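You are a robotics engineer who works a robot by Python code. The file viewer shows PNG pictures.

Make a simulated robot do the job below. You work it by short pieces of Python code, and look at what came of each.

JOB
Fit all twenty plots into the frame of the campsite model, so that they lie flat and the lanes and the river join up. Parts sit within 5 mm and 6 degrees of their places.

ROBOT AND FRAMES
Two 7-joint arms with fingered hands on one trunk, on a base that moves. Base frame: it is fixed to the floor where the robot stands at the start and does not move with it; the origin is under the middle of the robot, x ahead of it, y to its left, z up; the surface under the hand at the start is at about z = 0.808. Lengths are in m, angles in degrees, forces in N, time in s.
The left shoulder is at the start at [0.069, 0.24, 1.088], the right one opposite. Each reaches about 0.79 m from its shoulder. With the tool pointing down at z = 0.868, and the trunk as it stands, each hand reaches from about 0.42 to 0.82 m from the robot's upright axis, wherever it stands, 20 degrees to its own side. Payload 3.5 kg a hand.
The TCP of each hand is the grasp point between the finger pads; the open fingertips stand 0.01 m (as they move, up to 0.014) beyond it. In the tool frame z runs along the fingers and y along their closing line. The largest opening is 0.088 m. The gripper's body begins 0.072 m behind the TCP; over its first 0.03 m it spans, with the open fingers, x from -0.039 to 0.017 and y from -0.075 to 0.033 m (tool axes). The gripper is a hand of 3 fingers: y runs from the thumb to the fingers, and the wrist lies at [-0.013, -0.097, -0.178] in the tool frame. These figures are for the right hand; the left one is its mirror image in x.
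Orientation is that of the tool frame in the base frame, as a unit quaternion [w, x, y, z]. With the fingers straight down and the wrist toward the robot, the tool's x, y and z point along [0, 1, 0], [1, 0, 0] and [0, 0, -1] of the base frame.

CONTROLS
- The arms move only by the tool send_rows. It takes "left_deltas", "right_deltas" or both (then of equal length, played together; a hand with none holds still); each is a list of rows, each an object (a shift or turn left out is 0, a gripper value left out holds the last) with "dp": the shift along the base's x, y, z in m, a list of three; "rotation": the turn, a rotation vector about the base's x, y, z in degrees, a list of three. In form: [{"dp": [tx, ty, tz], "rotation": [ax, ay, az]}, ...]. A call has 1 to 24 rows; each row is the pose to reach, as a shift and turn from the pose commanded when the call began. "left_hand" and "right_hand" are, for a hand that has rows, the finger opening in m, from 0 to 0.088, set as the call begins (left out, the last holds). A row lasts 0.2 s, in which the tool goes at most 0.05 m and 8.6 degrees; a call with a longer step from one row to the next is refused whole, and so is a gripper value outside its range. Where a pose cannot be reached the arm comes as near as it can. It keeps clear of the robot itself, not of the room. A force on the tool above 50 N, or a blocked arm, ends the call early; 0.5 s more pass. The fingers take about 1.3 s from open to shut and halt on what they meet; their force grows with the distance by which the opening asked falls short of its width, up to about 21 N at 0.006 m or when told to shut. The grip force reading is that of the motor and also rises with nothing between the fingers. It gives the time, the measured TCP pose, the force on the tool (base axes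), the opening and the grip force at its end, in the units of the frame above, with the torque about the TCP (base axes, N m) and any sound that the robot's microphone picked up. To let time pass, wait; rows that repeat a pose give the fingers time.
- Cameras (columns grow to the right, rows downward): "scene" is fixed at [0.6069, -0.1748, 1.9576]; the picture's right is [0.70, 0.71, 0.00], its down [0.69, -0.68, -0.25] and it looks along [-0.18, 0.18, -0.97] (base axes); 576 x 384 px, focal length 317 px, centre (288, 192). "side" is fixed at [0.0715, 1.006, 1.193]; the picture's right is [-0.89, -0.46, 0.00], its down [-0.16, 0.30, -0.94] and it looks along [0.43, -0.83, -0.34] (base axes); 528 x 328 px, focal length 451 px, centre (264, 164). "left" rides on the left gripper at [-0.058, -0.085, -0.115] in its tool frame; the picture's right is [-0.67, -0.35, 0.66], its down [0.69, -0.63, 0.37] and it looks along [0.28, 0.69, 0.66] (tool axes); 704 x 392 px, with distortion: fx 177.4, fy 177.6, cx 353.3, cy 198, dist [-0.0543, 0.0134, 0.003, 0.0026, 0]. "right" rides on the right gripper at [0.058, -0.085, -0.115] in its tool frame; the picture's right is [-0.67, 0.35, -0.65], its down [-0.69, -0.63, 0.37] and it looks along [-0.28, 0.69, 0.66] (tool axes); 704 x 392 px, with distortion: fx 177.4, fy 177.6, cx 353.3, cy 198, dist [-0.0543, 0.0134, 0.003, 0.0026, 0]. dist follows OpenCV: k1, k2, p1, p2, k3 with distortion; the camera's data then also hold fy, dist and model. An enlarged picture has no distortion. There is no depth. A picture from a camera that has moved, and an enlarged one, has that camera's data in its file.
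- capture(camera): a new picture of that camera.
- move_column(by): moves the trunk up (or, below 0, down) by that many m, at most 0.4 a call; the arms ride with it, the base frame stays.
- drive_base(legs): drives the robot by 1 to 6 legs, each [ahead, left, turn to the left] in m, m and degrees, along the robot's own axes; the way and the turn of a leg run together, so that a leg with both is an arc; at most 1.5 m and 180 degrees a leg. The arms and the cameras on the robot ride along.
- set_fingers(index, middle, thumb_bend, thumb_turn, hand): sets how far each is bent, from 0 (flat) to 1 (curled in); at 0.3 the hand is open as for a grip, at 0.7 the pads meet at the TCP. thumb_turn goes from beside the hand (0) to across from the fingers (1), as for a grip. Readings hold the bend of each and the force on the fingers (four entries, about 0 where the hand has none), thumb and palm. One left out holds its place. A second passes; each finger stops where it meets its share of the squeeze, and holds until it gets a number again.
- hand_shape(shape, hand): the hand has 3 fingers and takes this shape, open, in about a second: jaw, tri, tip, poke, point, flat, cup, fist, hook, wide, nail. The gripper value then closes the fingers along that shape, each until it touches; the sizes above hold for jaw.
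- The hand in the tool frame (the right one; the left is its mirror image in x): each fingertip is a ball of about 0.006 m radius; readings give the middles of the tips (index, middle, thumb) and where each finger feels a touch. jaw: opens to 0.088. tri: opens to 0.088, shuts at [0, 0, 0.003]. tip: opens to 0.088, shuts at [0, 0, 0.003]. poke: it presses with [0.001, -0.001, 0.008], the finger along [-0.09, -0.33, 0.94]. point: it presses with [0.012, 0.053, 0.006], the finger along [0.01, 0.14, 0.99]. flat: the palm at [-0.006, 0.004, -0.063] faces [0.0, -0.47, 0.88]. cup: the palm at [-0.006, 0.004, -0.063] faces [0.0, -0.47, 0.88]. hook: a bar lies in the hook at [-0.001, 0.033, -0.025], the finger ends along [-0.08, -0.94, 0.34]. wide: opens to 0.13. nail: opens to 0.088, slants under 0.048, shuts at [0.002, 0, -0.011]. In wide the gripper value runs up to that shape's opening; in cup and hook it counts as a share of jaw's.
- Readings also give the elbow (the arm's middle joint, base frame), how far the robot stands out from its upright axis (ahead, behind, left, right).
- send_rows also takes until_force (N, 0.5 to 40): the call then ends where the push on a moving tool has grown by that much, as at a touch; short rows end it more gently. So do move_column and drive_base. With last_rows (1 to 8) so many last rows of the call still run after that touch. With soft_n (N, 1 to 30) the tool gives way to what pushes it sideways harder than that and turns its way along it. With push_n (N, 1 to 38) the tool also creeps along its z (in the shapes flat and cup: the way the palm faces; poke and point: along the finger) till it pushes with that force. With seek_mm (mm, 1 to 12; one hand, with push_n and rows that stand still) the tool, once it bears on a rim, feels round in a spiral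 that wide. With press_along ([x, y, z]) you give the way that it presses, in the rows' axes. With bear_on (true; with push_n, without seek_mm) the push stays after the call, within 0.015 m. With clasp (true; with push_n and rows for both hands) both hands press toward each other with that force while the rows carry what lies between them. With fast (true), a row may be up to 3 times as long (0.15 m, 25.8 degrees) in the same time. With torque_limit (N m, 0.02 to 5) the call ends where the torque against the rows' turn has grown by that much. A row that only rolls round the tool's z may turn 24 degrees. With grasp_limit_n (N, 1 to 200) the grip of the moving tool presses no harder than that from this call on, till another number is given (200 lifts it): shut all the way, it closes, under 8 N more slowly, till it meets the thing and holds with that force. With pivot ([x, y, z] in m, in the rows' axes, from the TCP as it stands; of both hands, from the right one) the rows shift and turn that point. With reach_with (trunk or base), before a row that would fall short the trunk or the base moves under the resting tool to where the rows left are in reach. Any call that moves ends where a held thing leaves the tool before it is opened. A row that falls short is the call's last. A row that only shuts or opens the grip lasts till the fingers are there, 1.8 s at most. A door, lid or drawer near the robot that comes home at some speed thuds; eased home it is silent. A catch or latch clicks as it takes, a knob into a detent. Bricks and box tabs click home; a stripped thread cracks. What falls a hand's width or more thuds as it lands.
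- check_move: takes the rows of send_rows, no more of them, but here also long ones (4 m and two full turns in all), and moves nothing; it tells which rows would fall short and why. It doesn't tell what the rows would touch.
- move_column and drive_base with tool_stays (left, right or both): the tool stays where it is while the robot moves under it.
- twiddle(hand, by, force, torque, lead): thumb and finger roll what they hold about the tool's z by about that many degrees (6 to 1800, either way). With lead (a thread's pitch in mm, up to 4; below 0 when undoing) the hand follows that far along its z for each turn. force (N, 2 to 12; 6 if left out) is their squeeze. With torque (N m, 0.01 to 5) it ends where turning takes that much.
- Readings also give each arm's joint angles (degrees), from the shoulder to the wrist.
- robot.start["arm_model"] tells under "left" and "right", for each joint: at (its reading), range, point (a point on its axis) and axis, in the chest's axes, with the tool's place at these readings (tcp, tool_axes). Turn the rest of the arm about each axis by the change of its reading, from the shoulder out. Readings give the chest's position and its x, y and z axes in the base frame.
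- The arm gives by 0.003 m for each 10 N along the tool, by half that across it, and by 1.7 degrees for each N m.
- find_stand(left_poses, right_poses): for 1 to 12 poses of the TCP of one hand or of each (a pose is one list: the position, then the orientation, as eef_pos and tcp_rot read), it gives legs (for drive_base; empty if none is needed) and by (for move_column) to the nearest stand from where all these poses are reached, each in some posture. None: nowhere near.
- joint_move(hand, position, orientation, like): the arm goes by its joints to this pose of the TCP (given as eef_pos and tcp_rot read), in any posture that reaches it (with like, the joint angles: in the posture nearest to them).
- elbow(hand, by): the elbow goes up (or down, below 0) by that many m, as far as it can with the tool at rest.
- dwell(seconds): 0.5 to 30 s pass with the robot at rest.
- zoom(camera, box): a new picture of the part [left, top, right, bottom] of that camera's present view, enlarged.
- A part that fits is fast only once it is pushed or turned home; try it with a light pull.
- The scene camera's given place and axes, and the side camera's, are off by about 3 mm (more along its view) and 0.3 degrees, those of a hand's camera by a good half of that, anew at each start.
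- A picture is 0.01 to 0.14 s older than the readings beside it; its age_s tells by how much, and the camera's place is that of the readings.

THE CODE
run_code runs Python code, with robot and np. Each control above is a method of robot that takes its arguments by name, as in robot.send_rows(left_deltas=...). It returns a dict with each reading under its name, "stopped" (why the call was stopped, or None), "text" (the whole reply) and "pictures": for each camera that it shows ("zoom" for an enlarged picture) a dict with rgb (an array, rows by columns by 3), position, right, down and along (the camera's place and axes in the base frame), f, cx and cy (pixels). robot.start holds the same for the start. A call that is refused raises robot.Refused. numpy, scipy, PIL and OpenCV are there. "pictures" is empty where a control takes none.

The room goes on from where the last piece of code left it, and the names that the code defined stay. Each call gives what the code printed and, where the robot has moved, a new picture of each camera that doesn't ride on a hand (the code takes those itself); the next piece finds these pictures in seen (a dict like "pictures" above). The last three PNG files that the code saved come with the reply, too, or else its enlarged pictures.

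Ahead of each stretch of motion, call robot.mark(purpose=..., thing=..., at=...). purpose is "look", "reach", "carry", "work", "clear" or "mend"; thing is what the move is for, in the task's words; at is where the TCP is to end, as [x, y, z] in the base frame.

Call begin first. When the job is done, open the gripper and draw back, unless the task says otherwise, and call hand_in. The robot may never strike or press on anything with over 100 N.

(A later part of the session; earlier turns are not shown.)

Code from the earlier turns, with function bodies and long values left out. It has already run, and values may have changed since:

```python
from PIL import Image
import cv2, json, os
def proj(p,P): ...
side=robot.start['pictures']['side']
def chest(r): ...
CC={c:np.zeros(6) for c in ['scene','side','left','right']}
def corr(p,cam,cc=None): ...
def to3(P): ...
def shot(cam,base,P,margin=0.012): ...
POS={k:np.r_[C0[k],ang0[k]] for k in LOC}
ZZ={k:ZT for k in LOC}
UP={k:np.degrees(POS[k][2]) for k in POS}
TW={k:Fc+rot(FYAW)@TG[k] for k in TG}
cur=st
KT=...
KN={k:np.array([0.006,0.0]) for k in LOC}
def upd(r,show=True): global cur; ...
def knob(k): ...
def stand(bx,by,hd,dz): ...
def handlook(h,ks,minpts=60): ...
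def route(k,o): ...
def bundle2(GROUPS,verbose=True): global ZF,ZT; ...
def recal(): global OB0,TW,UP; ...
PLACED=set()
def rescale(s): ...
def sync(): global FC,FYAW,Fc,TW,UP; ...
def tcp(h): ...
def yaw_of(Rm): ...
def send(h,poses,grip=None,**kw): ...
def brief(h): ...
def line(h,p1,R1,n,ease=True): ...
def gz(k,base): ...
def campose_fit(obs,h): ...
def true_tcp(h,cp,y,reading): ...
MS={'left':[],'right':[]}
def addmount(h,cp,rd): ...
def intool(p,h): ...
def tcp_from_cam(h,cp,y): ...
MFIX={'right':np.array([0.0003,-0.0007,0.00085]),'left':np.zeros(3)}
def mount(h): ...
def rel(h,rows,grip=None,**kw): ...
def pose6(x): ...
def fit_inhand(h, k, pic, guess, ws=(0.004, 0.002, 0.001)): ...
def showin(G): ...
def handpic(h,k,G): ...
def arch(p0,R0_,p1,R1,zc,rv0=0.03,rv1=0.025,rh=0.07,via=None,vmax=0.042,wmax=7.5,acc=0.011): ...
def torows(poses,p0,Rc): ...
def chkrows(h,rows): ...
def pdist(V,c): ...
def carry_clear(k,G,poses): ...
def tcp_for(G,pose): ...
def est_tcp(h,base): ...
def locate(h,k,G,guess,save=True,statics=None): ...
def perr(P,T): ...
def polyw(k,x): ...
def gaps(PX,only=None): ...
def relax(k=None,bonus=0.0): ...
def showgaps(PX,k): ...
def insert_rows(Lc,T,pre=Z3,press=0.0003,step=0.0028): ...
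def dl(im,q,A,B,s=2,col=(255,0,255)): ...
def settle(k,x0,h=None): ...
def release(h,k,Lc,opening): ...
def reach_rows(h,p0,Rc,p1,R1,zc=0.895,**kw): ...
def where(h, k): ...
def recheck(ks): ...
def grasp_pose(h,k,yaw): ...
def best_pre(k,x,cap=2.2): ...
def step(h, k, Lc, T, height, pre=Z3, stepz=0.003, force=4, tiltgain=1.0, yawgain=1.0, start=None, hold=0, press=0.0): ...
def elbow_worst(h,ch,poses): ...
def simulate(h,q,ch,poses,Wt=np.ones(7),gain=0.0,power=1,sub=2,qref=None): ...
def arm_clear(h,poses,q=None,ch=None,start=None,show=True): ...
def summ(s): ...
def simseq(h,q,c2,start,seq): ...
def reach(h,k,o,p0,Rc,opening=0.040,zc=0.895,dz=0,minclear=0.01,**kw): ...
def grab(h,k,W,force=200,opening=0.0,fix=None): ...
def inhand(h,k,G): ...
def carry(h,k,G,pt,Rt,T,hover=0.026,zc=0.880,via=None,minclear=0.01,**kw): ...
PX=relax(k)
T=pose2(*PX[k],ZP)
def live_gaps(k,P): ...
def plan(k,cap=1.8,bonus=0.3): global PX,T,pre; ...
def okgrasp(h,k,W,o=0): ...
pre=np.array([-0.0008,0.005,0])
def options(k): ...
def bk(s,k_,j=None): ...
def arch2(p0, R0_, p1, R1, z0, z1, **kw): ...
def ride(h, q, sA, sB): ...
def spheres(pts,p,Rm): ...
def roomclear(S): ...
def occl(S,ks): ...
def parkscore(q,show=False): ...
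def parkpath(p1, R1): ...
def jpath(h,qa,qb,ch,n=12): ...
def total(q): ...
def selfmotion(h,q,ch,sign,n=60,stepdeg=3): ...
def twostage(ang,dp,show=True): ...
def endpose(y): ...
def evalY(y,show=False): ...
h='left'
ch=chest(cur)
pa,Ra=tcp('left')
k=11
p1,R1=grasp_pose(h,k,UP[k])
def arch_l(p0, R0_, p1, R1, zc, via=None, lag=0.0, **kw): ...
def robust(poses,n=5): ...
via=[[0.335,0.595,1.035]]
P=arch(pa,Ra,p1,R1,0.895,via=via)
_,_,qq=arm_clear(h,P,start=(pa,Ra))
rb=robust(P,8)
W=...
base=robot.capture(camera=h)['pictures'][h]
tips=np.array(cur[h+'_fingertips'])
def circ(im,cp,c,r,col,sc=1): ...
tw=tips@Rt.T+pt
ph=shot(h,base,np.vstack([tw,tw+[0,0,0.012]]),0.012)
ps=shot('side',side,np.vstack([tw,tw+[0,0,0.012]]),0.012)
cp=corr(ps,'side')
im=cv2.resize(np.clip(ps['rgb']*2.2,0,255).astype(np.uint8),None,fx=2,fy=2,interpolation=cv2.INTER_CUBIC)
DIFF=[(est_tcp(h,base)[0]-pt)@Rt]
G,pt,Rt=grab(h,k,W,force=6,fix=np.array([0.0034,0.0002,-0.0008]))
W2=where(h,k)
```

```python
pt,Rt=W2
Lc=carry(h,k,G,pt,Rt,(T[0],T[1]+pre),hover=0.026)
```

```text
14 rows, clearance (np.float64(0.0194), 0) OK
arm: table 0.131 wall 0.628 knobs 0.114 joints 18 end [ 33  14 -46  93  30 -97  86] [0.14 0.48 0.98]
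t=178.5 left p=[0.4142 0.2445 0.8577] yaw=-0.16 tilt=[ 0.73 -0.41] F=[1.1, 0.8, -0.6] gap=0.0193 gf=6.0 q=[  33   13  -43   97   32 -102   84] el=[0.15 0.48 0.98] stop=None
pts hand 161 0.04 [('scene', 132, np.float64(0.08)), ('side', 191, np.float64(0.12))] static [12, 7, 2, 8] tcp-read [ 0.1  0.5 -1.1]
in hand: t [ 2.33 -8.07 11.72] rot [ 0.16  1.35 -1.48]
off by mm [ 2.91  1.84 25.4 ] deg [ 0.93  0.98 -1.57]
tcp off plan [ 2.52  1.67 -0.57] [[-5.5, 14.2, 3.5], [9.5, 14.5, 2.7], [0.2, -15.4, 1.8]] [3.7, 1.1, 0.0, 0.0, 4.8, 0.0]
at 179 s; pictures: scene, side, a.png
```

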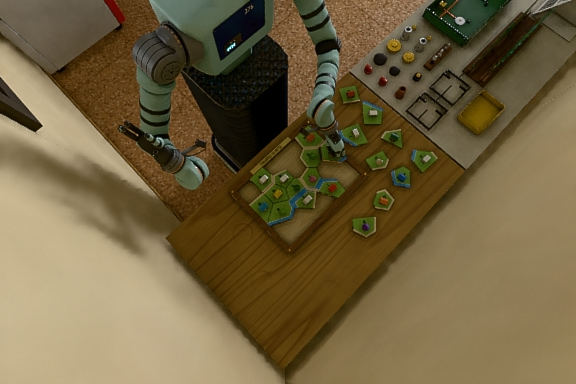

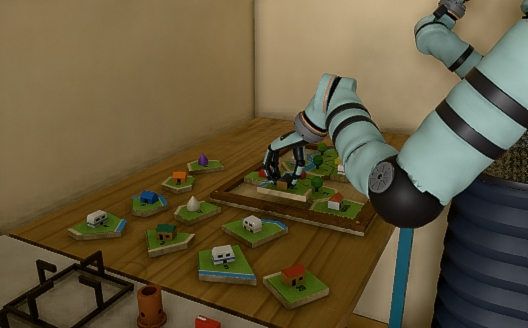

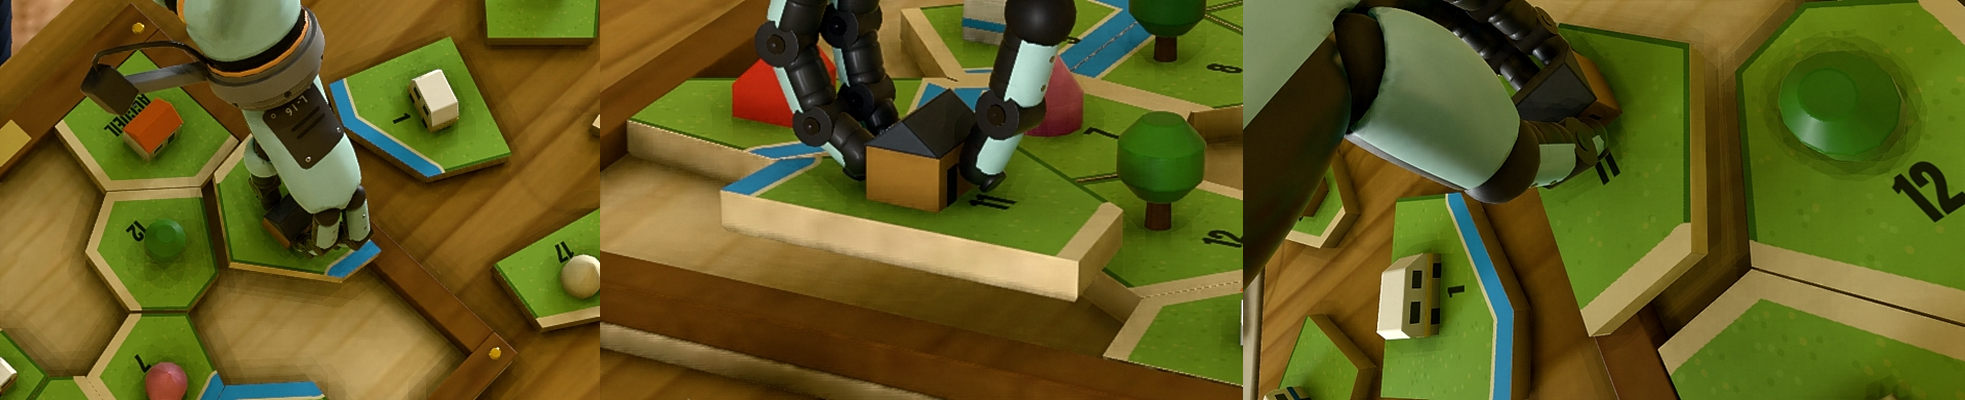

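```python
DIFF.append(None)
Lc=step(h,k,Lc,T,0.014,pre=pre,start=pre,force=None); live_gaps(k,Lc['P'])
```

```text
t=179.7 left p=[0.4119 0.2424 0.8469] yaw=1.46 tilt=[-0.3  -1.62] F=[1.3, 0.1, -0.1] gap=0.0179 gf=6.0 q=[ 32  13 -44  96  28 -99  86] el=[0.14 0.48 0.98] stop=None
pts hand 162 0.04 [('scene', 132, np.float64(0.08)), ('side', 188, np.float64(0.12))] static [12, 7, 2, 8] tcp-read [-0.8  0.9 -1.1]
in hand: t [ 2.57 -8.37 12.18] rot [ 0.15 -0.22 -1.06]
off by mm [ 1.76 -0.89 13.48] deg [-0.07 -1.64  0.36]
asked [ -3.05  -1.43 -11.22] [-0.93 -0.98  1.57] tcp error [-0.46 -0.12 -0.04] [-0.08 -0.07 -0.06] [[-4.8, 14.6, 3.3], [9.5, 14.5, 2.7], [0.0, -16.2, 2.9]]
gaps of 11 {0: [2.07, 2.48], 12: [1.27, 1.17], -1: [1.71, 1.01]} | later {}
at 180 s; pictures: scene, side, a.png
```

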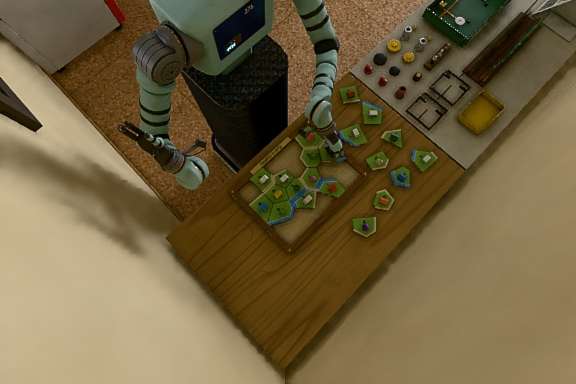

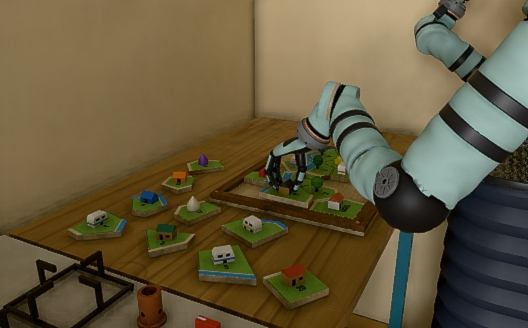

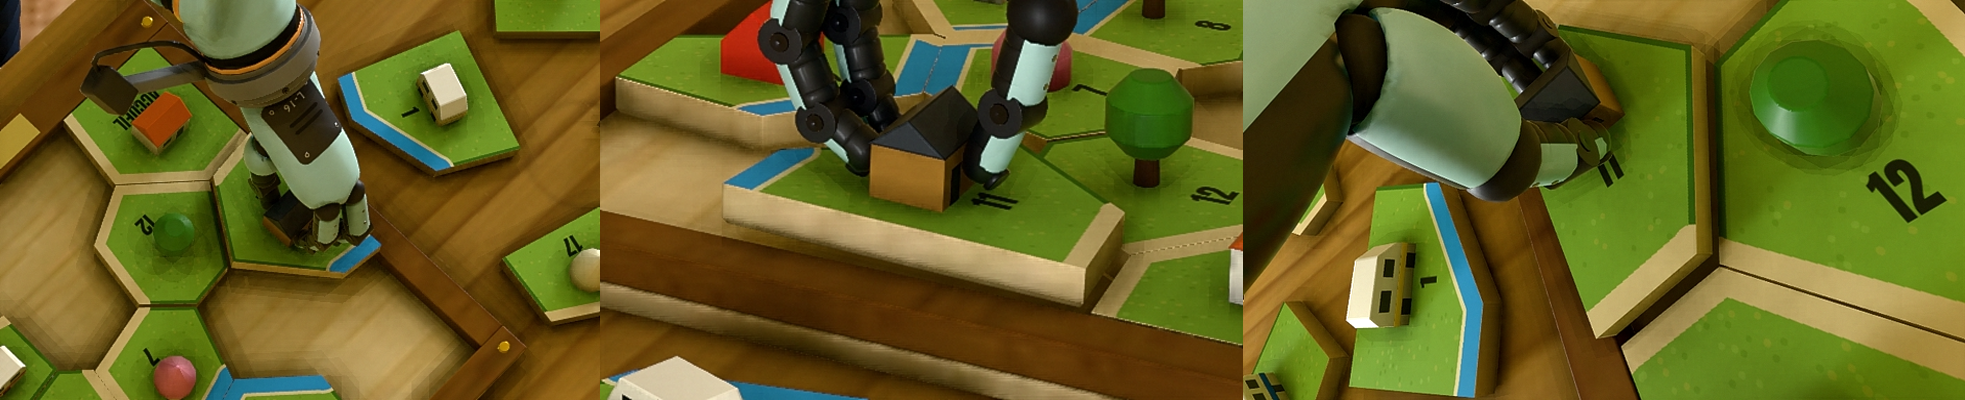

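```python
Lc=step(h,k,Lc,T,0.0,stepz=0.0025,tiltgain=0.5); live_gaps(k,Lc['P'])
```

```text
t=181.2 left p=[0.4089 0.2452 0.8327] yaw=1.30 tilt=[-0.32 -0.65] F=[0.9, -0.6, -0.1] gap=0.0178 gf=5.8 q=[ 32  14 -46  95  29 -97  87] el=[0.14 0.49 0.98] stop=None
pts hand 162 0.03 [('scene', 133, np.float64(0.08)), ('side', 188, np.float64(0.08))] static [2, 9] tcp-read [ 0.4 -0.1 -1. ]
in hand: t [ 2.55 -8.36 12.17] rot [ 0.3   0.09 -1.38]
off by mm [-0.29  0.31  0.6 ] deg [ 0.13 -0.56  0.01]
asked [ -1.6    0.83 -13.6 ] [ 0.04  0.82 -0.36] tcp error [-0.29  0.38  0.6 ] [ 0.02 -0.05  0.34] [[-4.8, 14.6, 3.3], [9.5, 14.5, 2.7], [0.5, -16.8, 3.5]]
gaps of 11 {0: [0.19, 0.35], 12: [0.9, 1.15], -1: [0.16, 0.11]} | later {}
at 181 s; pictures: scene, side, a.png
```

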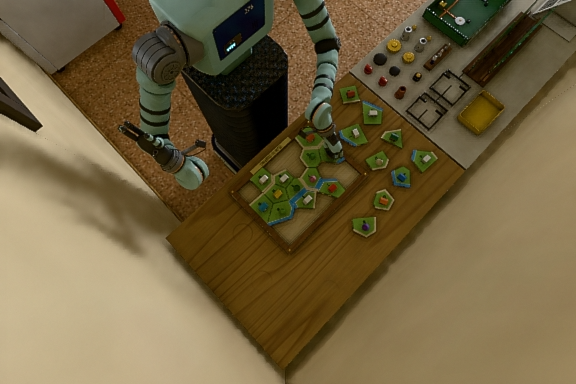

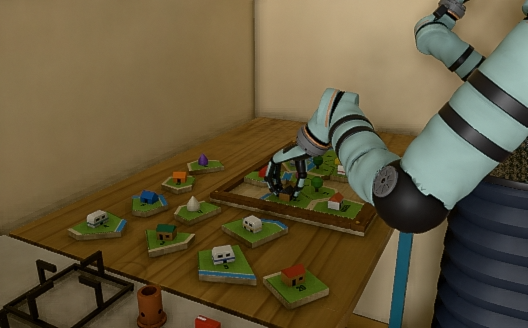

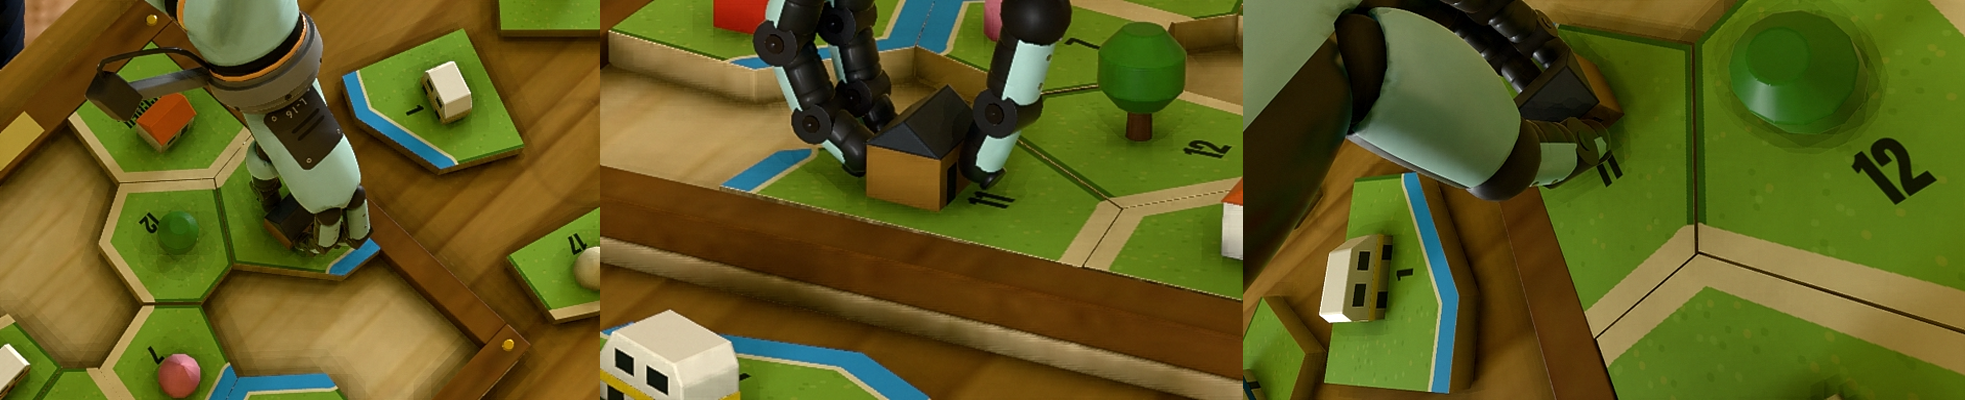

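```python
release(h,k,Lc,0.040)
k=1; print(options(k),KN[k],UP[k])
W=reach(h,k,0,Lc['pt'],Lc['Rt'],opening=None)
if W: print(okgrasp(h,k,W)); recheck([11,12,2])
```

```text
t=182.6 left p=[0.409  0.2453 0.833 ] yaw=1.30 tilt=[-0.32 -0.65] F=[0.0, 0.7, 0.8] gap=0.0379 gf=0.1 q=[ 32  14 -46  95  29 -97  87] el=[0.14 0.49 0.98] stop=None
shift on release [ 0.16 -0.07 -0.1 ] 126 0.09 off target [-0.13  0.24 -0.09]
gaps of 11 {0: [0.31, 0.41], 12: [0.82, 1.17], -1: [0.16, 0.3]} | later {}
[0, -90, 90] [0.006 0.   ] 68.35980486216798
arm: table 0.123 wall 0.629 knobs 0.115 joints 16 end [  27   -3  -16   83   14 -130  131] [0.11 0.41 0.96]
t=186.2 left p=[0.4172 0.3787 0.8256] yaw=68.10 tilt=[-0.13 -0.09] F=[-0.5, 0.7, -0.6] gap=0.0384 gf=0.1 q=[  28    3  -24   84   27 -136  141] el=[0.12 0.44 0.97] stop=None
seen [(1, 191), (17, 192), (3, 184)] knob foot in tool [ 0.6 -2.8 12.6] yaw diff -0.3
tcp off plan [-0.81  1.74 -0.86]
True
11 moved [ 0.   -0.01  0.05] 238 0.05  off nominal [-0.26  0.49 -0.07]
12 moved [-0.   -0.    0.01] 202 0.07  off nominal [-0.12  0.24 -0.02]
2 moved [ 0.   -0.01  0.01] 220 0.09  off nominal [-0.11  0.19 -0.56]
at 186 s; pictures: scene, side, b.png
```

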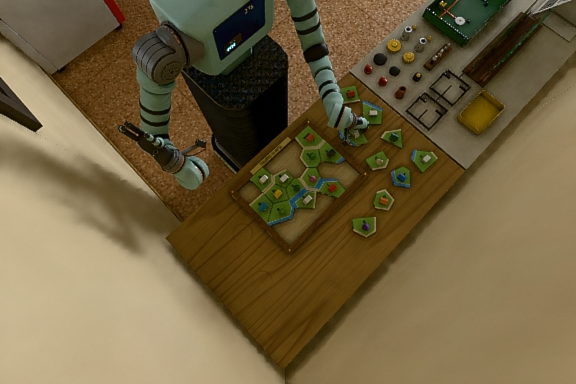

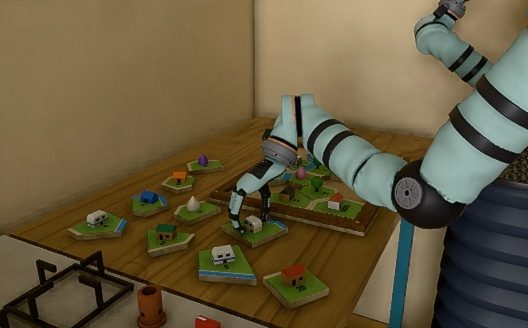

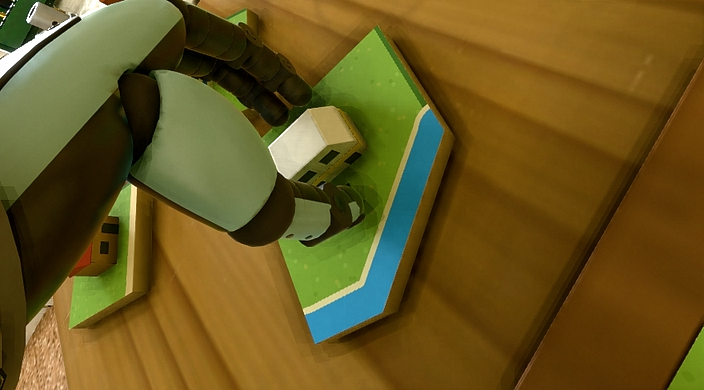

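```python
plan(k); G,pt,Rt=grab(h,k,W,force=6)
if cur[h+'_finger forces'][4]>1.5: Lc=carry(h,k,G,pt,Rt,(T[0],T[1]+pre),hover=0.026)
```

```text
gaps of 1 {2: [1.37, 0.87], 11: [1.08, 0.99], -1: [0.5, 0.6, 0.39, 0.46]} | later {6: [0.72, 0.72]}
pre [-0.25 -0.25  0.  ] clearance 0.59
t=187.7 left p=[0.4172 0.3784 0.826 ] yaw=67.99 tilt=[-0.13 -0.09] F=[0.1, 0.4, 0.5] gap=0.0135 gf=6.2 q=[  28    3  -24   84   27 -136  141] el=[0.12 0.44 0.97] stop=None
[[-0.0044, 0.0124, 0.0035], [0.0092, 0.0132, 0.003], [0.0003, -0.0153, 0.0026]] [[-0.0049, 0.008, 0.0035], [0.0092, 0.0088, 0.0028], [-0.0007, -0.0101, 0.0033]] [3.7, 0.5, 0.0, 0.1, 4.2, 0.0]
in hand: t [ 0.58 -8.81 12.65] rot [ 0.07 -0.04  0.3 ]
in hand: t [ 0.98 -8.56 13.29] rot [ 0.    0.15 -0.1 ]
194 0.028
15 rows, clearance (np.float64(0.0191), 2) OK
arm: table 0.123 wall 0.622 knobs 0.113 joints 19 end [ 52  13 -52  66  36 -77  81] [0.22 0.46 1.04]
t=191.0 left p=[0.5129 0.2322 0.8597] yaw=0.32 tilt=[-0.24 -0.24] F=[0.5, -0.1, 0.4] gap=0.0112 gf=6.4 q=[ 52  14 -49  71  38 -84  81] el=[0.22 0.46 1.05] stop=None
pts hand 192 0.05 [('scene', 157, np.float64(0.11)), ('side', 198, np.float64(0.11))] static [2, 17] tcp-read [ 0.8 -0.2 -0.2]
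in hand: t [ 1.36 -8.47 13.58] rot [ 2.06  0.38 -1.62]
off by mm [ 0.95 -1.34 26.55] deg [ 1.85  0.27 -1.28]
tcp off plan [ 0.88 -1.64  0.84] [[-4.4, 12.4, 3.5], [9.2, 13.2, 3.0], [0.2, -13.7, 3.1]] [5.2, 1.5, 0.0, 0.0, 6.7, 0.0]
at 191 s; pictures: scene, side, b.png, a.png
```

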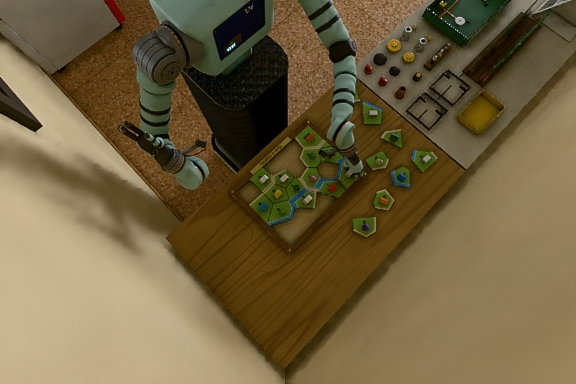

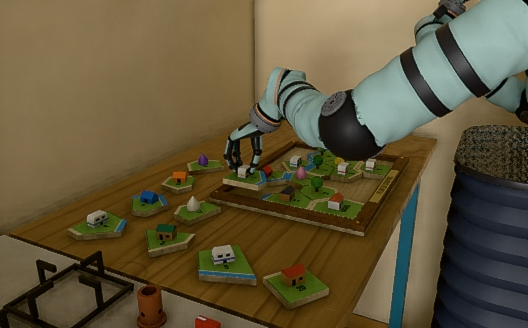

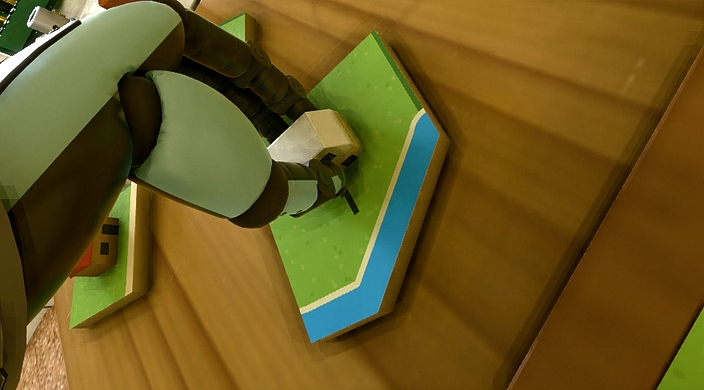

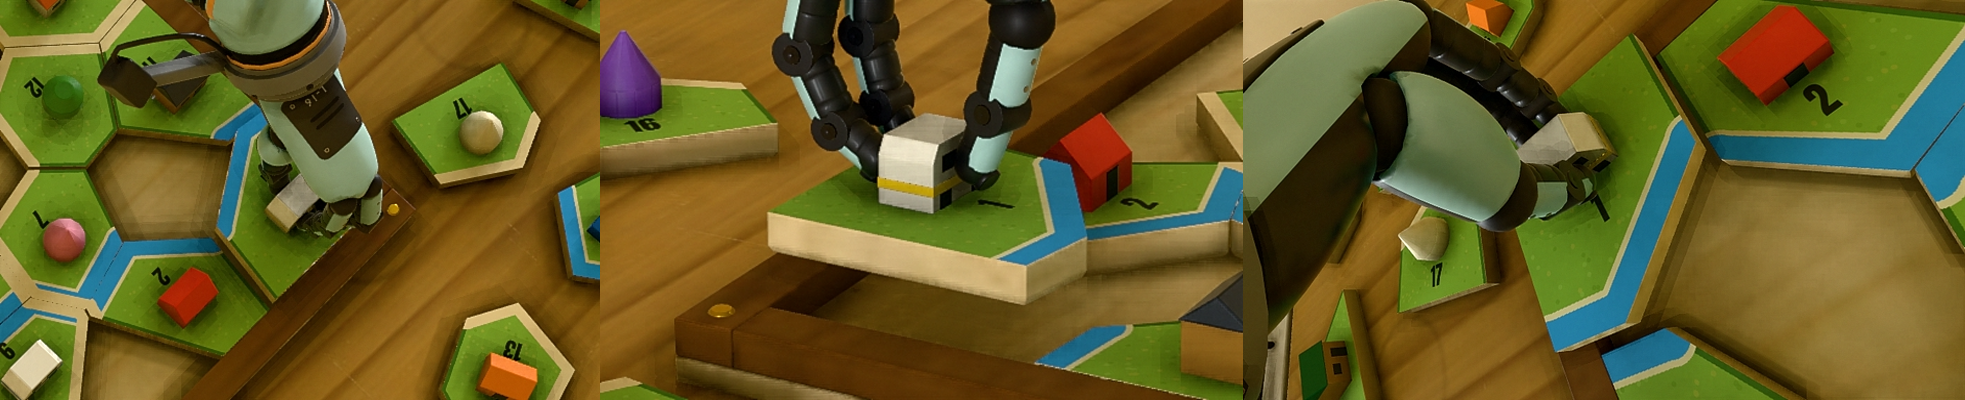

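```python
Lc=step(h,k,Lc,T,0.0145,pre=pre,start=pre,force=None); live_gaps(k,Lc['P'])
```

```text
t=192.4 left p=[0.5129 0.2336 0.8485] yaw=1.79 tilt=[-2.26 -0.36] F=[-0.8, -0.3, -1.8] gap=0.0112 gf=6.5 q=[ 50  14 -49  70  37 -81  82] el=[0.22 0.46 1.04] stop=None
pts hand 191 0.04 [('scene', 164, np.float64(0.09)), ('side', 194, np.float64(0.12))] static [2, 17] tcp-read [ 0.6  0.4 -0.8]
in hand: t [ 1.37 -8.45 13.54] rot [ 2.03  0.38 -1.62]
off by mm [ 0.04 -1.48 14.57] deg [-0.16  0.02  0.04]
asked [ -1.     1.97 -11.98] [-1.85 -0.27  1.28] tcp error [ 0.27 -1.2   0.03] [-0.13  0.02  0.04] [[-4.4, 12.4, 3.5], [9.2, 13.2, 3.0], [0.2, -13.7, 3.1]]
gaps of 1 {2: [-0.09, -0.62], 11: [1.31, 1.2], -1: [2.04, 2.08, 0.38, 0.4]} | later {}
at 192 s; pictures: scene, side, a.png
```

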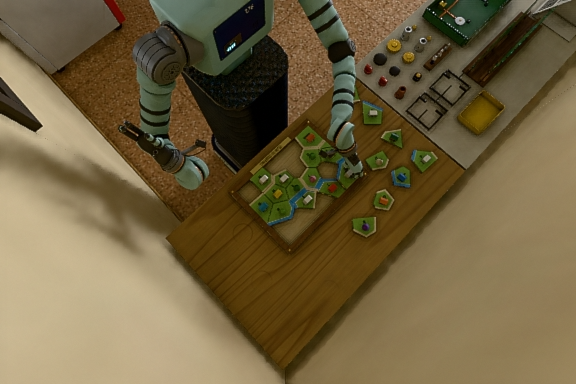

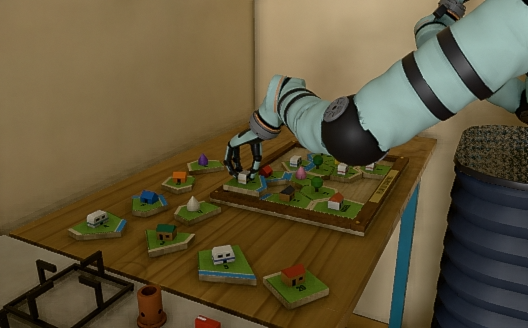

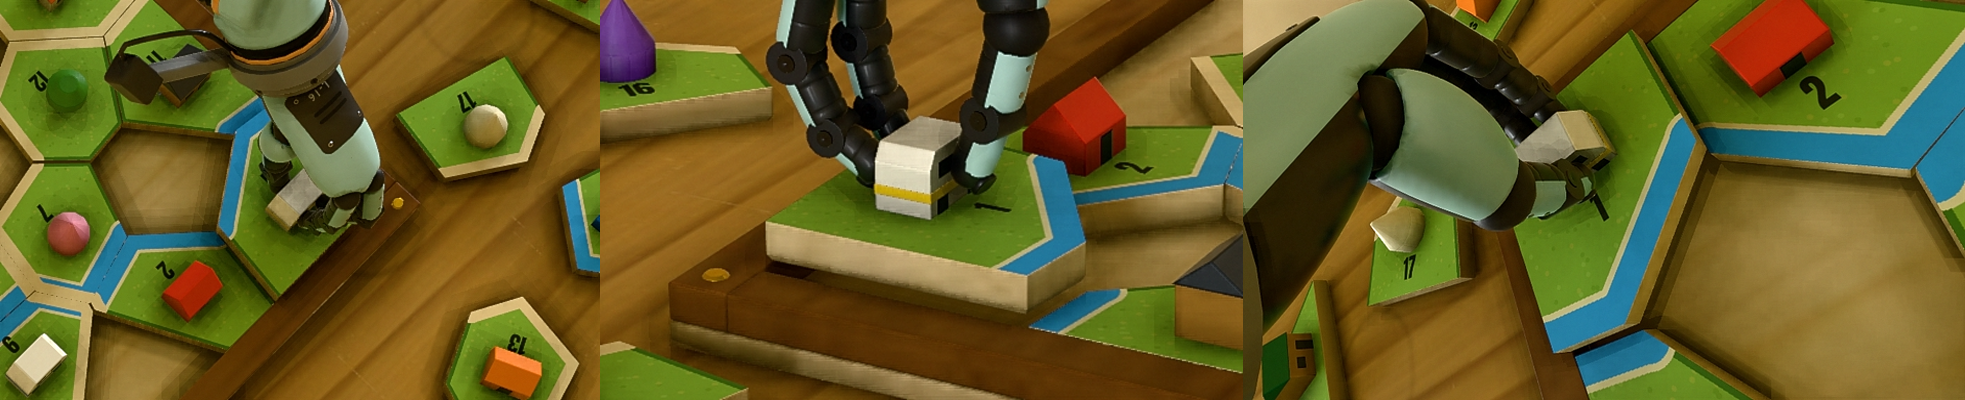

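```python
Lc=step(h,k,Lc,T,0.0,pre=pre*0.5,start=pre,hold=1,stepz=0.0025,tiltgain=0); live_gaps(k,Lc['P'])
```

```text
t=194.3 left p=[0.5111 0.2336 0.8388] yaw=1.79 tilt=[-2.26 -0.36] F=[0.0, 0.5, -0.6] gap=0.0111 gf=6.1 q=[ 51  14 -50  69  36 -78  83] el=[0.22 0.46 1.04] stop=stopped in row 7 (left hand): the force on the tool changed by as much as was asked; the commanded pose now lies on the row's line, as far along as the tool got
pts hand 190 0.03 [('scene', 163, np.float64(0.07)), ('side', 194, np.float64(0.07))] static [2, 17] tcp-read [ 0.9  0.6 -1.1]
in hand: t [ 0.79 -8.34 13.19] rot [ 3.95  0.14 -1.71]
off by mm [-0.45 -0.06  4.72] deg [ 1.76 -0.17  0.02]
asked [ -0.16   1.35 -14.57] [ 0.   -0.   -0.04] tcp error [-0.45  0.64  4.34] [0.   0.02 0.1 ] [[-4.4, 12.4, 3.5], [7.8, 12.8, 2.9], [-0.7, -14.2, 3.1]]
gaps of 1 {2: [1.54, 1.02], 11: [0.63, 0.53], -1: [0.3, 0.37, 0.82, 0.87]} | later {}
at 194 s; pictures: scene, side, a.png
```

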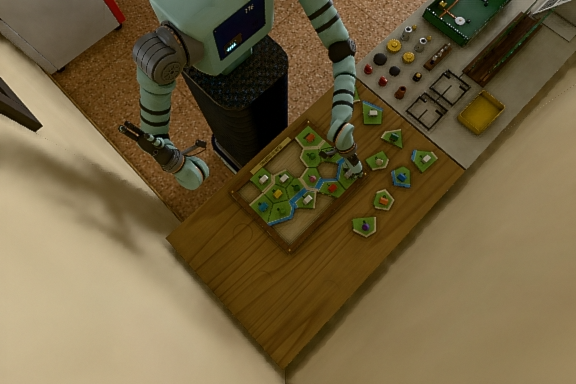

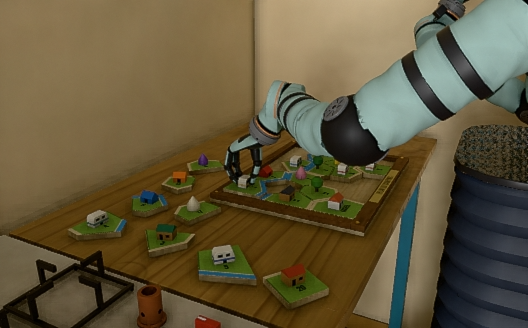

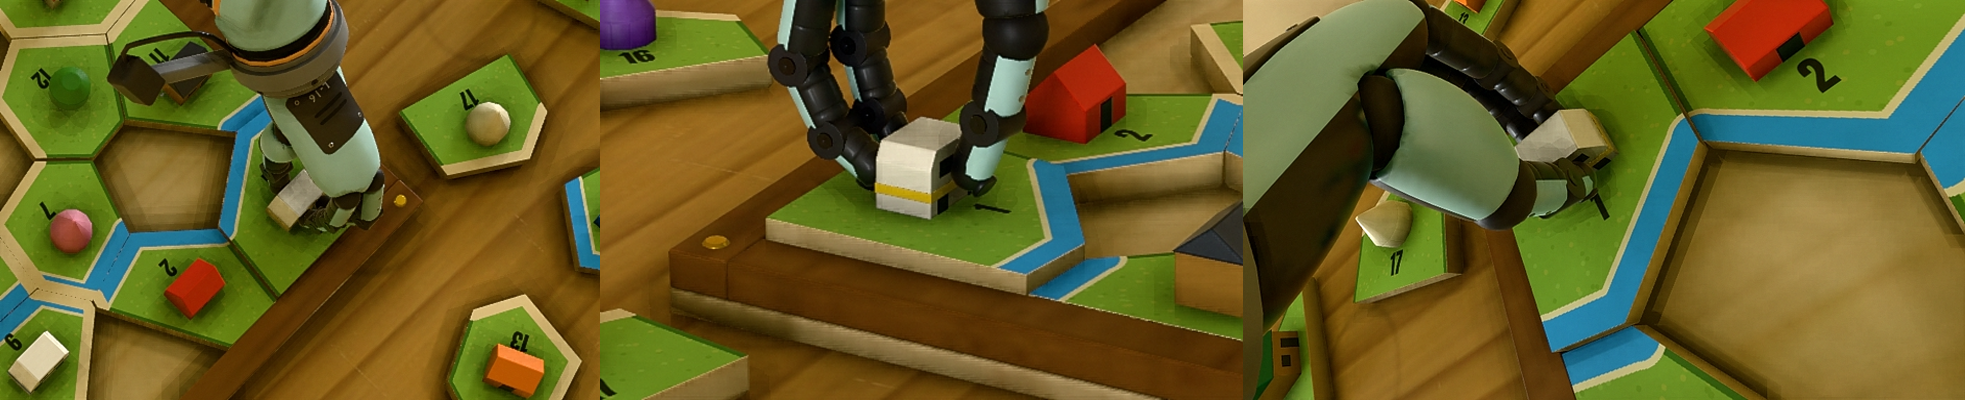

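```python
Lc=step(h,k,Lc,T,0.0,pre=np.array([0,-0.0003,0]),stepz=0.002,tiltgain=0.5,force=5); live_gaps(k,Lc['P'])
```

```text
t=195.2 left p=[0.5127 0.2351 0.8339] yaw=1.71 tilt=[-2.83 -0.29] F=[-0.6, -0.1, -0.4] gap=0.0111 gf=6.3 q=[ 50  14 -51  68  36 -77  82] el=[0.22 0.46 1.04] stop=None
pts hand 191 0.04 [('scene', 163, np.float64(0.06)), ('side', 194, np.float64(0.07))] static [2, 17] tcp-read [-0.4  0.6 -0.4]
in hand: t [ 0.67 -8.33 13.11] rot [ 3.59  0.36 -1.59]
off by mm [0.31 0.04 0.61] deg [0.72 0.11 0.12]
asked [ 0.47 -0.04 -4.73] [-0.88  0.09 -0.02] tcp error [0.29 0.41 0.52] [ 0.2  -0.03  0.  ] [[-5.7, 11.7, 4.4], [7.8, 12.8, 2.9], [-0.7, -14.2, 3.1]]
gaps of 1 {2: [1.65, 1.04], 11: [1.35, 1.19], -1: [0.44, 0.36, 0.17, 0.07]} | later {}
at 195 s; pictures: scene, side, a.png
```

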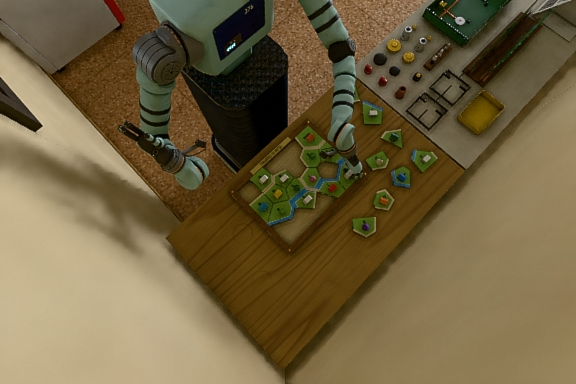

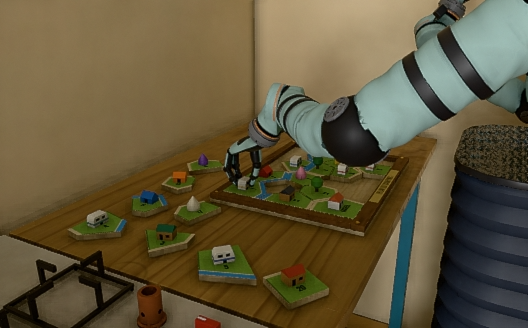

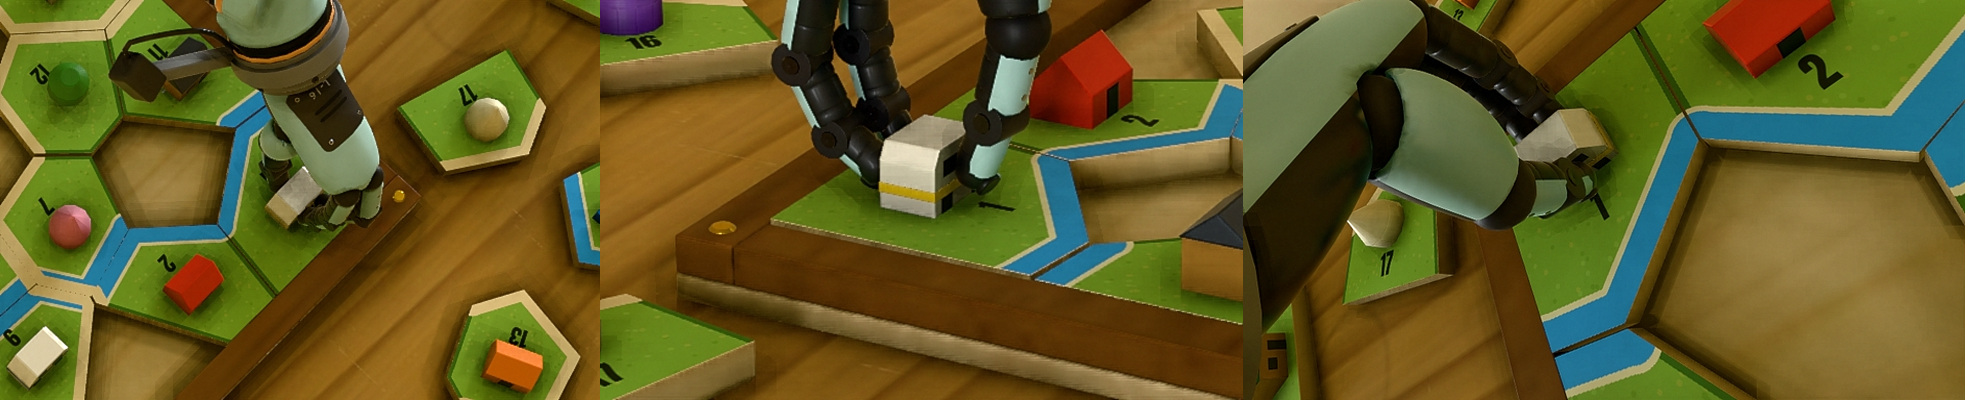

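```python
release(h,k,Lc,0.044)
ch=chest(cur); q=np.array(cur['left_joint angles'])
for o in (0,-20,-40): simseq(h,q,ch,(Lc['pt'],Lc['Rt']),[(17,o,'both')])
print(KN[17],KN[7],KN[16], {j:(TW[j]+KN[j]).round(3).tolist() for j in (17,19,18,13,16)})
```

```text
t=196.7 left p=[0.5127 0.2352 0.8341] yaw=1.71 tilt=[-2.83 -0.29] F=[0.4, 0.0, -0.4] gap=0.0432 gf=0.0 q=[ 50  14 -51  68  36 -77  82] el=[0.22 0.46 1.04] stop=None
shift on release [-0.32  0.18 -0.32] 130 0.06 off target [-0.    0.23 -0.2 ]
gaps of 1 {2: [1.44, 1.13], 11: [1.06, 1.07], -1: [0.12, 0.51, 0.26, 0.63]} | later {}
17 0 pick  arm: table 0.154 wall 0.627 knobs 0.121 joints 37 end [ 51  27 -48  60  53 -54  38] [0.22 0.53 1.06]
17 0 place arm: table 0.140 wall 0.457 knobs 0.138 joints 15 end [  40   -7  -68   84   32 -114  116] [0.15 0.36 0.99]
17 -20 pick  arm: table 0.154 wall 0.627 knobs 0.121 joints 37 end [ 52  27 -46  53  76 -50  -1] [0.22 0.53 1.07]
17 -20 place arm: table 0.142 wall 0.489 knobs 0.132 joints 23 end [ 43   1 -71  90  33 -98  96] [0.17 0.4  1.  ]
17 -40 pick  arm: table 0.154 wall 0.627 knobs 0.116 joints 35 end [ 57  23 -41  37  97 -60 -37] [0.24 0.5  1.08]
17 -40 place arm: table 0.146 wall 0.516 knobs 0.123 joints 29 end [ 44   6 -70  92  37 -82  71] [0.18 0.42 1.01]
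[0.006 0.   ] [0.006 0.   ] [0.006 0.   ] {17: [0.296, 0.071], 19: [0.303, -0.004], 18: [0.353, 0.051], 13: [0.356, 0.116], 16: [0.297, 0.154]}
at 197 s; pictures: scene, side, 1145_zoom.png
```

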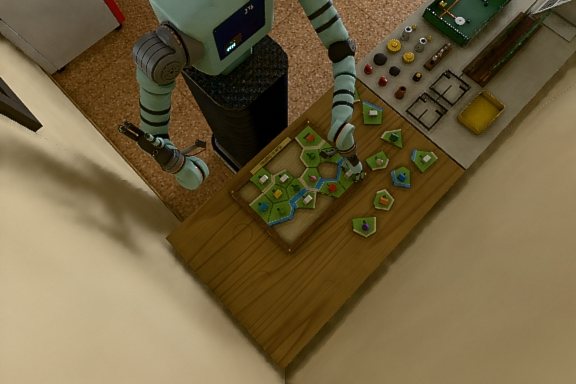

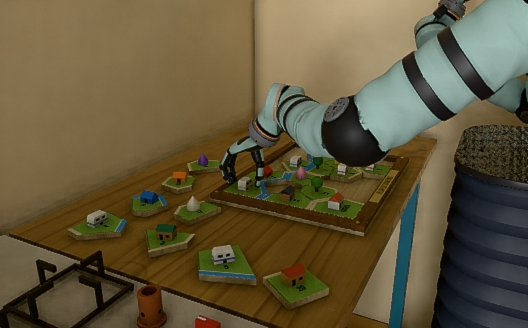

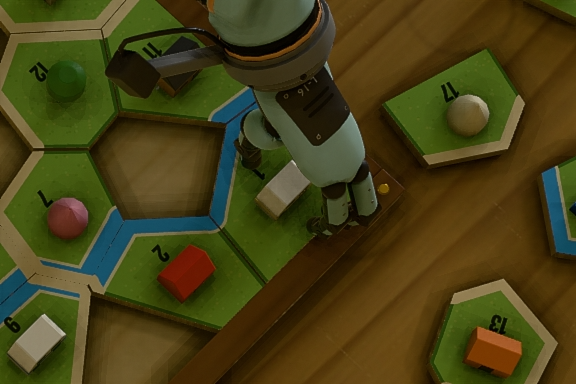

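```python
k=17
W=reach(h,k,-20,Lc['pt'],Lc['Rt'],opening=None)
if W: print(okgrasp(h,k,W)); recheck([1,11,2,18,19])
base=robot.capture(camera=h)['pictures'][h]; DIFF[-1]=(est_tcp(h,base)[0]-W[0])@W[1]; print(np.array(DIFF)*1000)
```

```text
arm: table 0.153 wall 0.629 knobs 0.120 joints 37 end [ 52  28 -46  53  76 -50  -1] [0.22 0.53 1.07]
t=200.0 left p=[0.5583 0.3569 0.8244] yaw=-36.25 tilt=[0. 0.] F=[0.1, -0.7, -0.2] gap=0.0437 gf=0.1 q=[ 52  27 -44  52  75 -51  -1] el=[0.23 0.53 1.07] stop=None
seen [(17, 154), (1, 264), (13, 134)] knob foot in tool [ 1.5 -2.2 10.6] yaw diff -20.19
tcp off plan [ 0.83  0.06 -0.23]
True
1 moved [ 0.09 -0.04  0.19] 264 0.05  off nominal [-0.02  0.4  -0.03]
11 moved [0.01 0.01 0.01] 238 0.05  off nominal [-0.26  0.49 -0.06]
2 moved [ 0.    0.01 -0.02] 220 0.09  off nominal [-0.1   0.19 -0.57]
18 moved [-0.  0. -0.] 174 0.05  off nominal [0.48 0.51 0.49]
19 moved [-0.    0.    0.02] 220 0.06  off nominal [-0.25 -0.05  0.43]
[[ 0.69394411 -0.06944622 -1.29023144]
 [-0.2848117  -0.36989992 -1.95472909]]
at 200 s; pictures: scene, side, b.png
```

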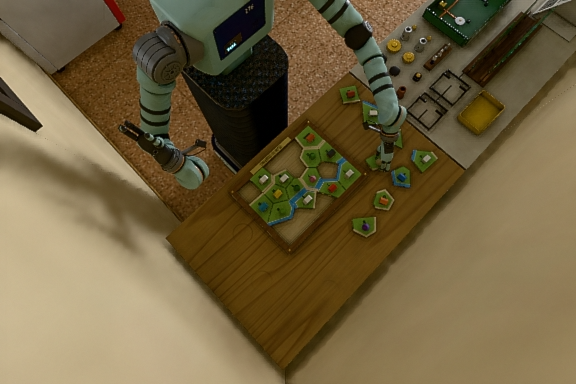

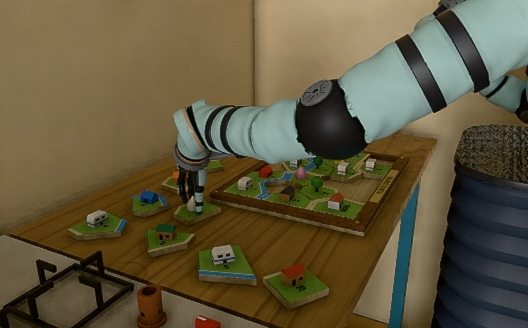

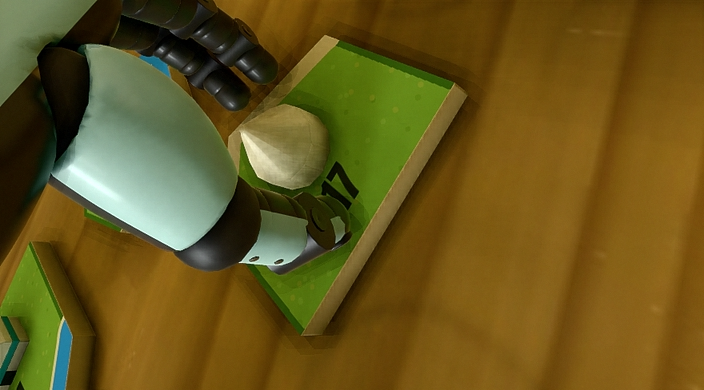

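```python
MFIX['left']=np.array([0,0,0.0007]); W=where(h,k)+W[2:]; print(okgrasp(h,k,W))
plan(k); G,pt,Rt=grab(h,k,W,force=6)
if cur[h+'_finger forces'][4]>1.5: Lc=carry(h,k,G,pt,Rt,(T[0],T[1]+pre),hover=0.026)
```

```text
seen [(17, 152), (1, 264), (13, 134)] knob foot in tool [ 1.5 -2.2 11.2] yaw diff -20.18
True
gaps of 17 {18: [0.72, 1.07], 19: [0.56, 0.76], -1: [0.74, 0.49]} | later {13: [1.13, 0.94], 16: [1.09, 1.06]}
pre [0.25 1.   0.  ] clearance 0.74
t=201.5 left p=[0.5583 0.3569 0.8244] yaw=-36.15 tilt=[0. 0.] F=[0.0, -1.1, 0.0] gap=0.0164 gf=6.4 q=[ 52  27 -44  52  75 -51  -1] el=[0.23 0.53 1.07] stop=None
[[-0.0048, 0.0141, 0.0035], [0.0098, 0.0142, 0.0039], [0.0009, -0.0176, 0.0028]] [[-0.0042, 0.0098, 0.0039], [0.0072, 0.0098, 0.0037], [-0.0003, -0.0138, 0.0039]] [2.9, 1.1, 0.1, 0.1, 4.3, 0.0]
in hand: t [-0.61 -7.83 11.19] rot [ 0.11  0.08 20.18]
in hand: t [-0.26 -8.17 11.76] rot [ 0.1   0.14 19.79]
151 0.018
16 rows, clearance (np.float64(0.0142), 12) OK
arm: table 0.136 wall 0.489 knobs 0.130 joints 22 end [ 40  -1 -68  89  31 -98  93] [0.16 0.4  0.99]
t=205.4 left p=[0.2959 0.067  0.8581] yaw=-19.79 tilt=[-0.13  0.19] F=[0.8, -0.4, 0.2] gap=0.0159 gf=5.3 q=[  41   -1  -66   92   34 -103   93] el=[0.16 0.39 0.99] stop=None
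pts hand 149 0.02 [('scene', 106, np.float64(0.05)), ('side', 75, np.float64(0.06))] static [19, 14, 8, 15] tcp-read [ 0.2 -1.1 -0.5]
in hand: t [-0.22 -8.19 11.94] rot [ 0.92 -0.11 19.73]
off by mm [-1.96 -1.79 26.49] deg [ 0.78 -0.17 -0.27]
tcp off plan [-1.92 -1.87  0.64] [[-5.7, 12.8, 4.6], [9.3, 12.8, 2.7], [-1.1, -17.7, 2.6]] [4.3, 3.0, 0.0, 0.1, 6.6, 0.0]
at 205 s; pictures: scene, side, b.png, a.png
```

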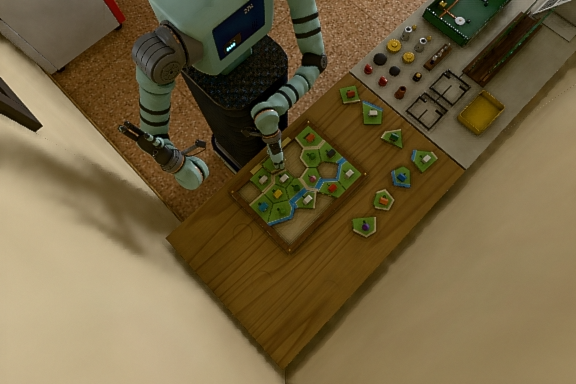

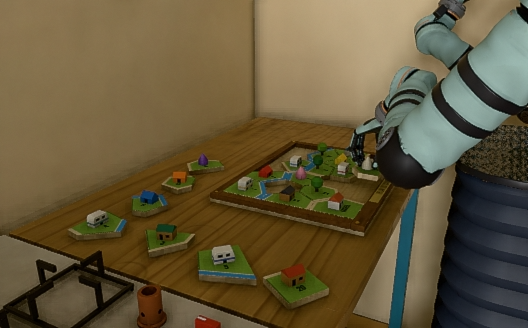

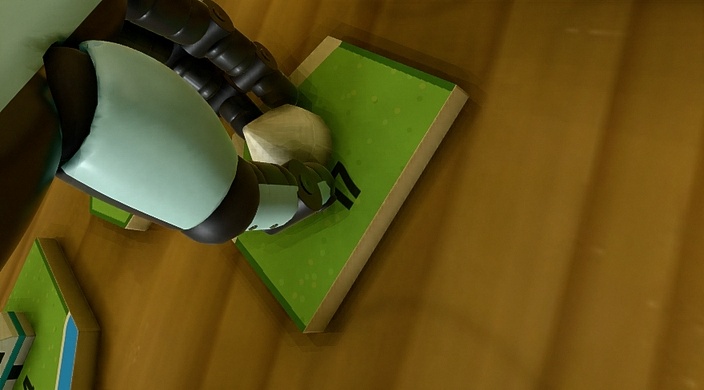

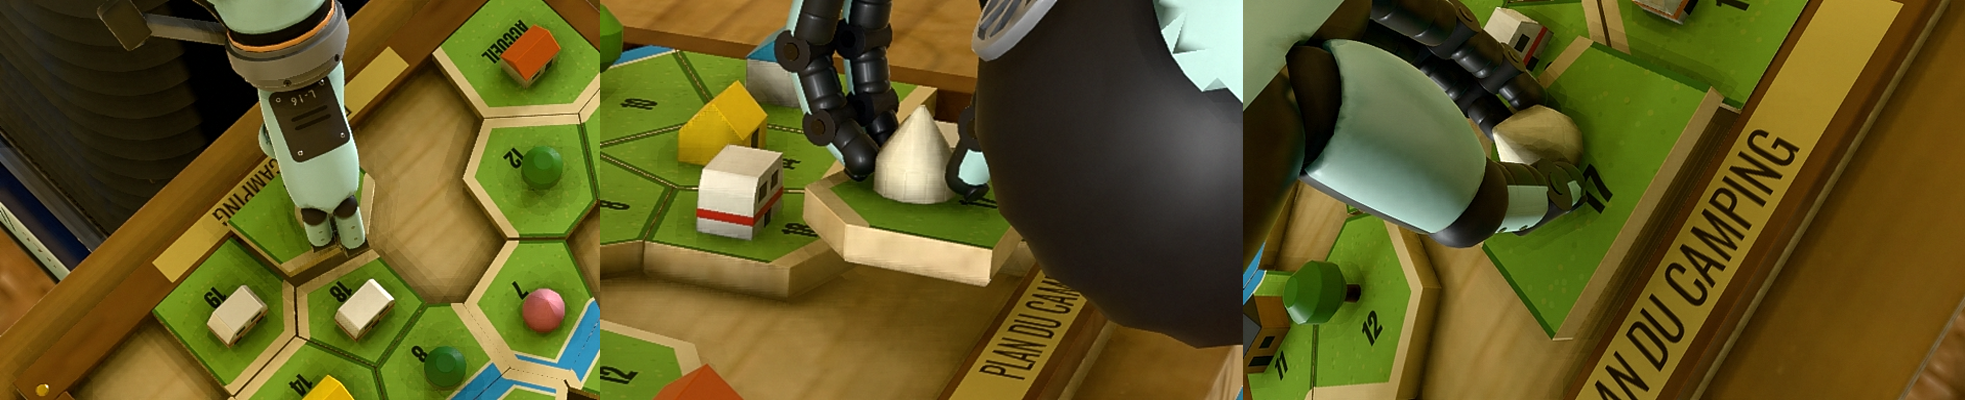

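```python
pre=np.array([0.0007,0.0022,0]); showgaps({**{j:POS[j] for j in list(PLACED)+[0]},k:PX[k]+[pre[0],pre[1],0]},k)
Lc=step(h,k,Lc,T,0.014,pre=pre,start=pre,force=None); live_gaps(k,Lc['P'])
```

```text
gaps of 17 {18: [0.68, 1.02], 19: [2.68, 2.88], -1: [1.44, 1.19]} | later {}
t=206.6 left p=[0.2986 0.0715 0.8452] yaw=-19.38 tilt=[-0.8   0.14] F=[0.5, 0.1, -1.3] gap=0.0159 gf=5.7 q=[  41    0  -67   91   33 -100   94] el=[0.16 0.4  0.99] stop=None
pts hand 143 0.06 [('scene', 98, np.float64(0.08)), ('side', 43, np.float64(0.27))] static [14, 8, 15, 12] tcp-read [-0.3 -0.1 -1. ]
in hand: t [-1.09 -8.4  11.14] rot [ 1.69  0.36 20.11]
off by mm [ 0.52  2.2  14.6 ] deg [0.71 0.22 0.26]
asked [  2.46   3.19 -12.48] [-0.78  0.17  0.27] tcp error [ 0.28  0.76 -0.19] [-0.12 -0.12 -0.11] [[-5.7, 12.8, 4.6], [9.3, 12.8, 2.7], [-1.1, -17.7, 2.6]]
gaps of 17 {18: [1.02, 1.13], 19: [2.89, 2.87], -1: [1.41, 0.8]} | later {}
at 207 s; pictures: scene, side, a.png
```

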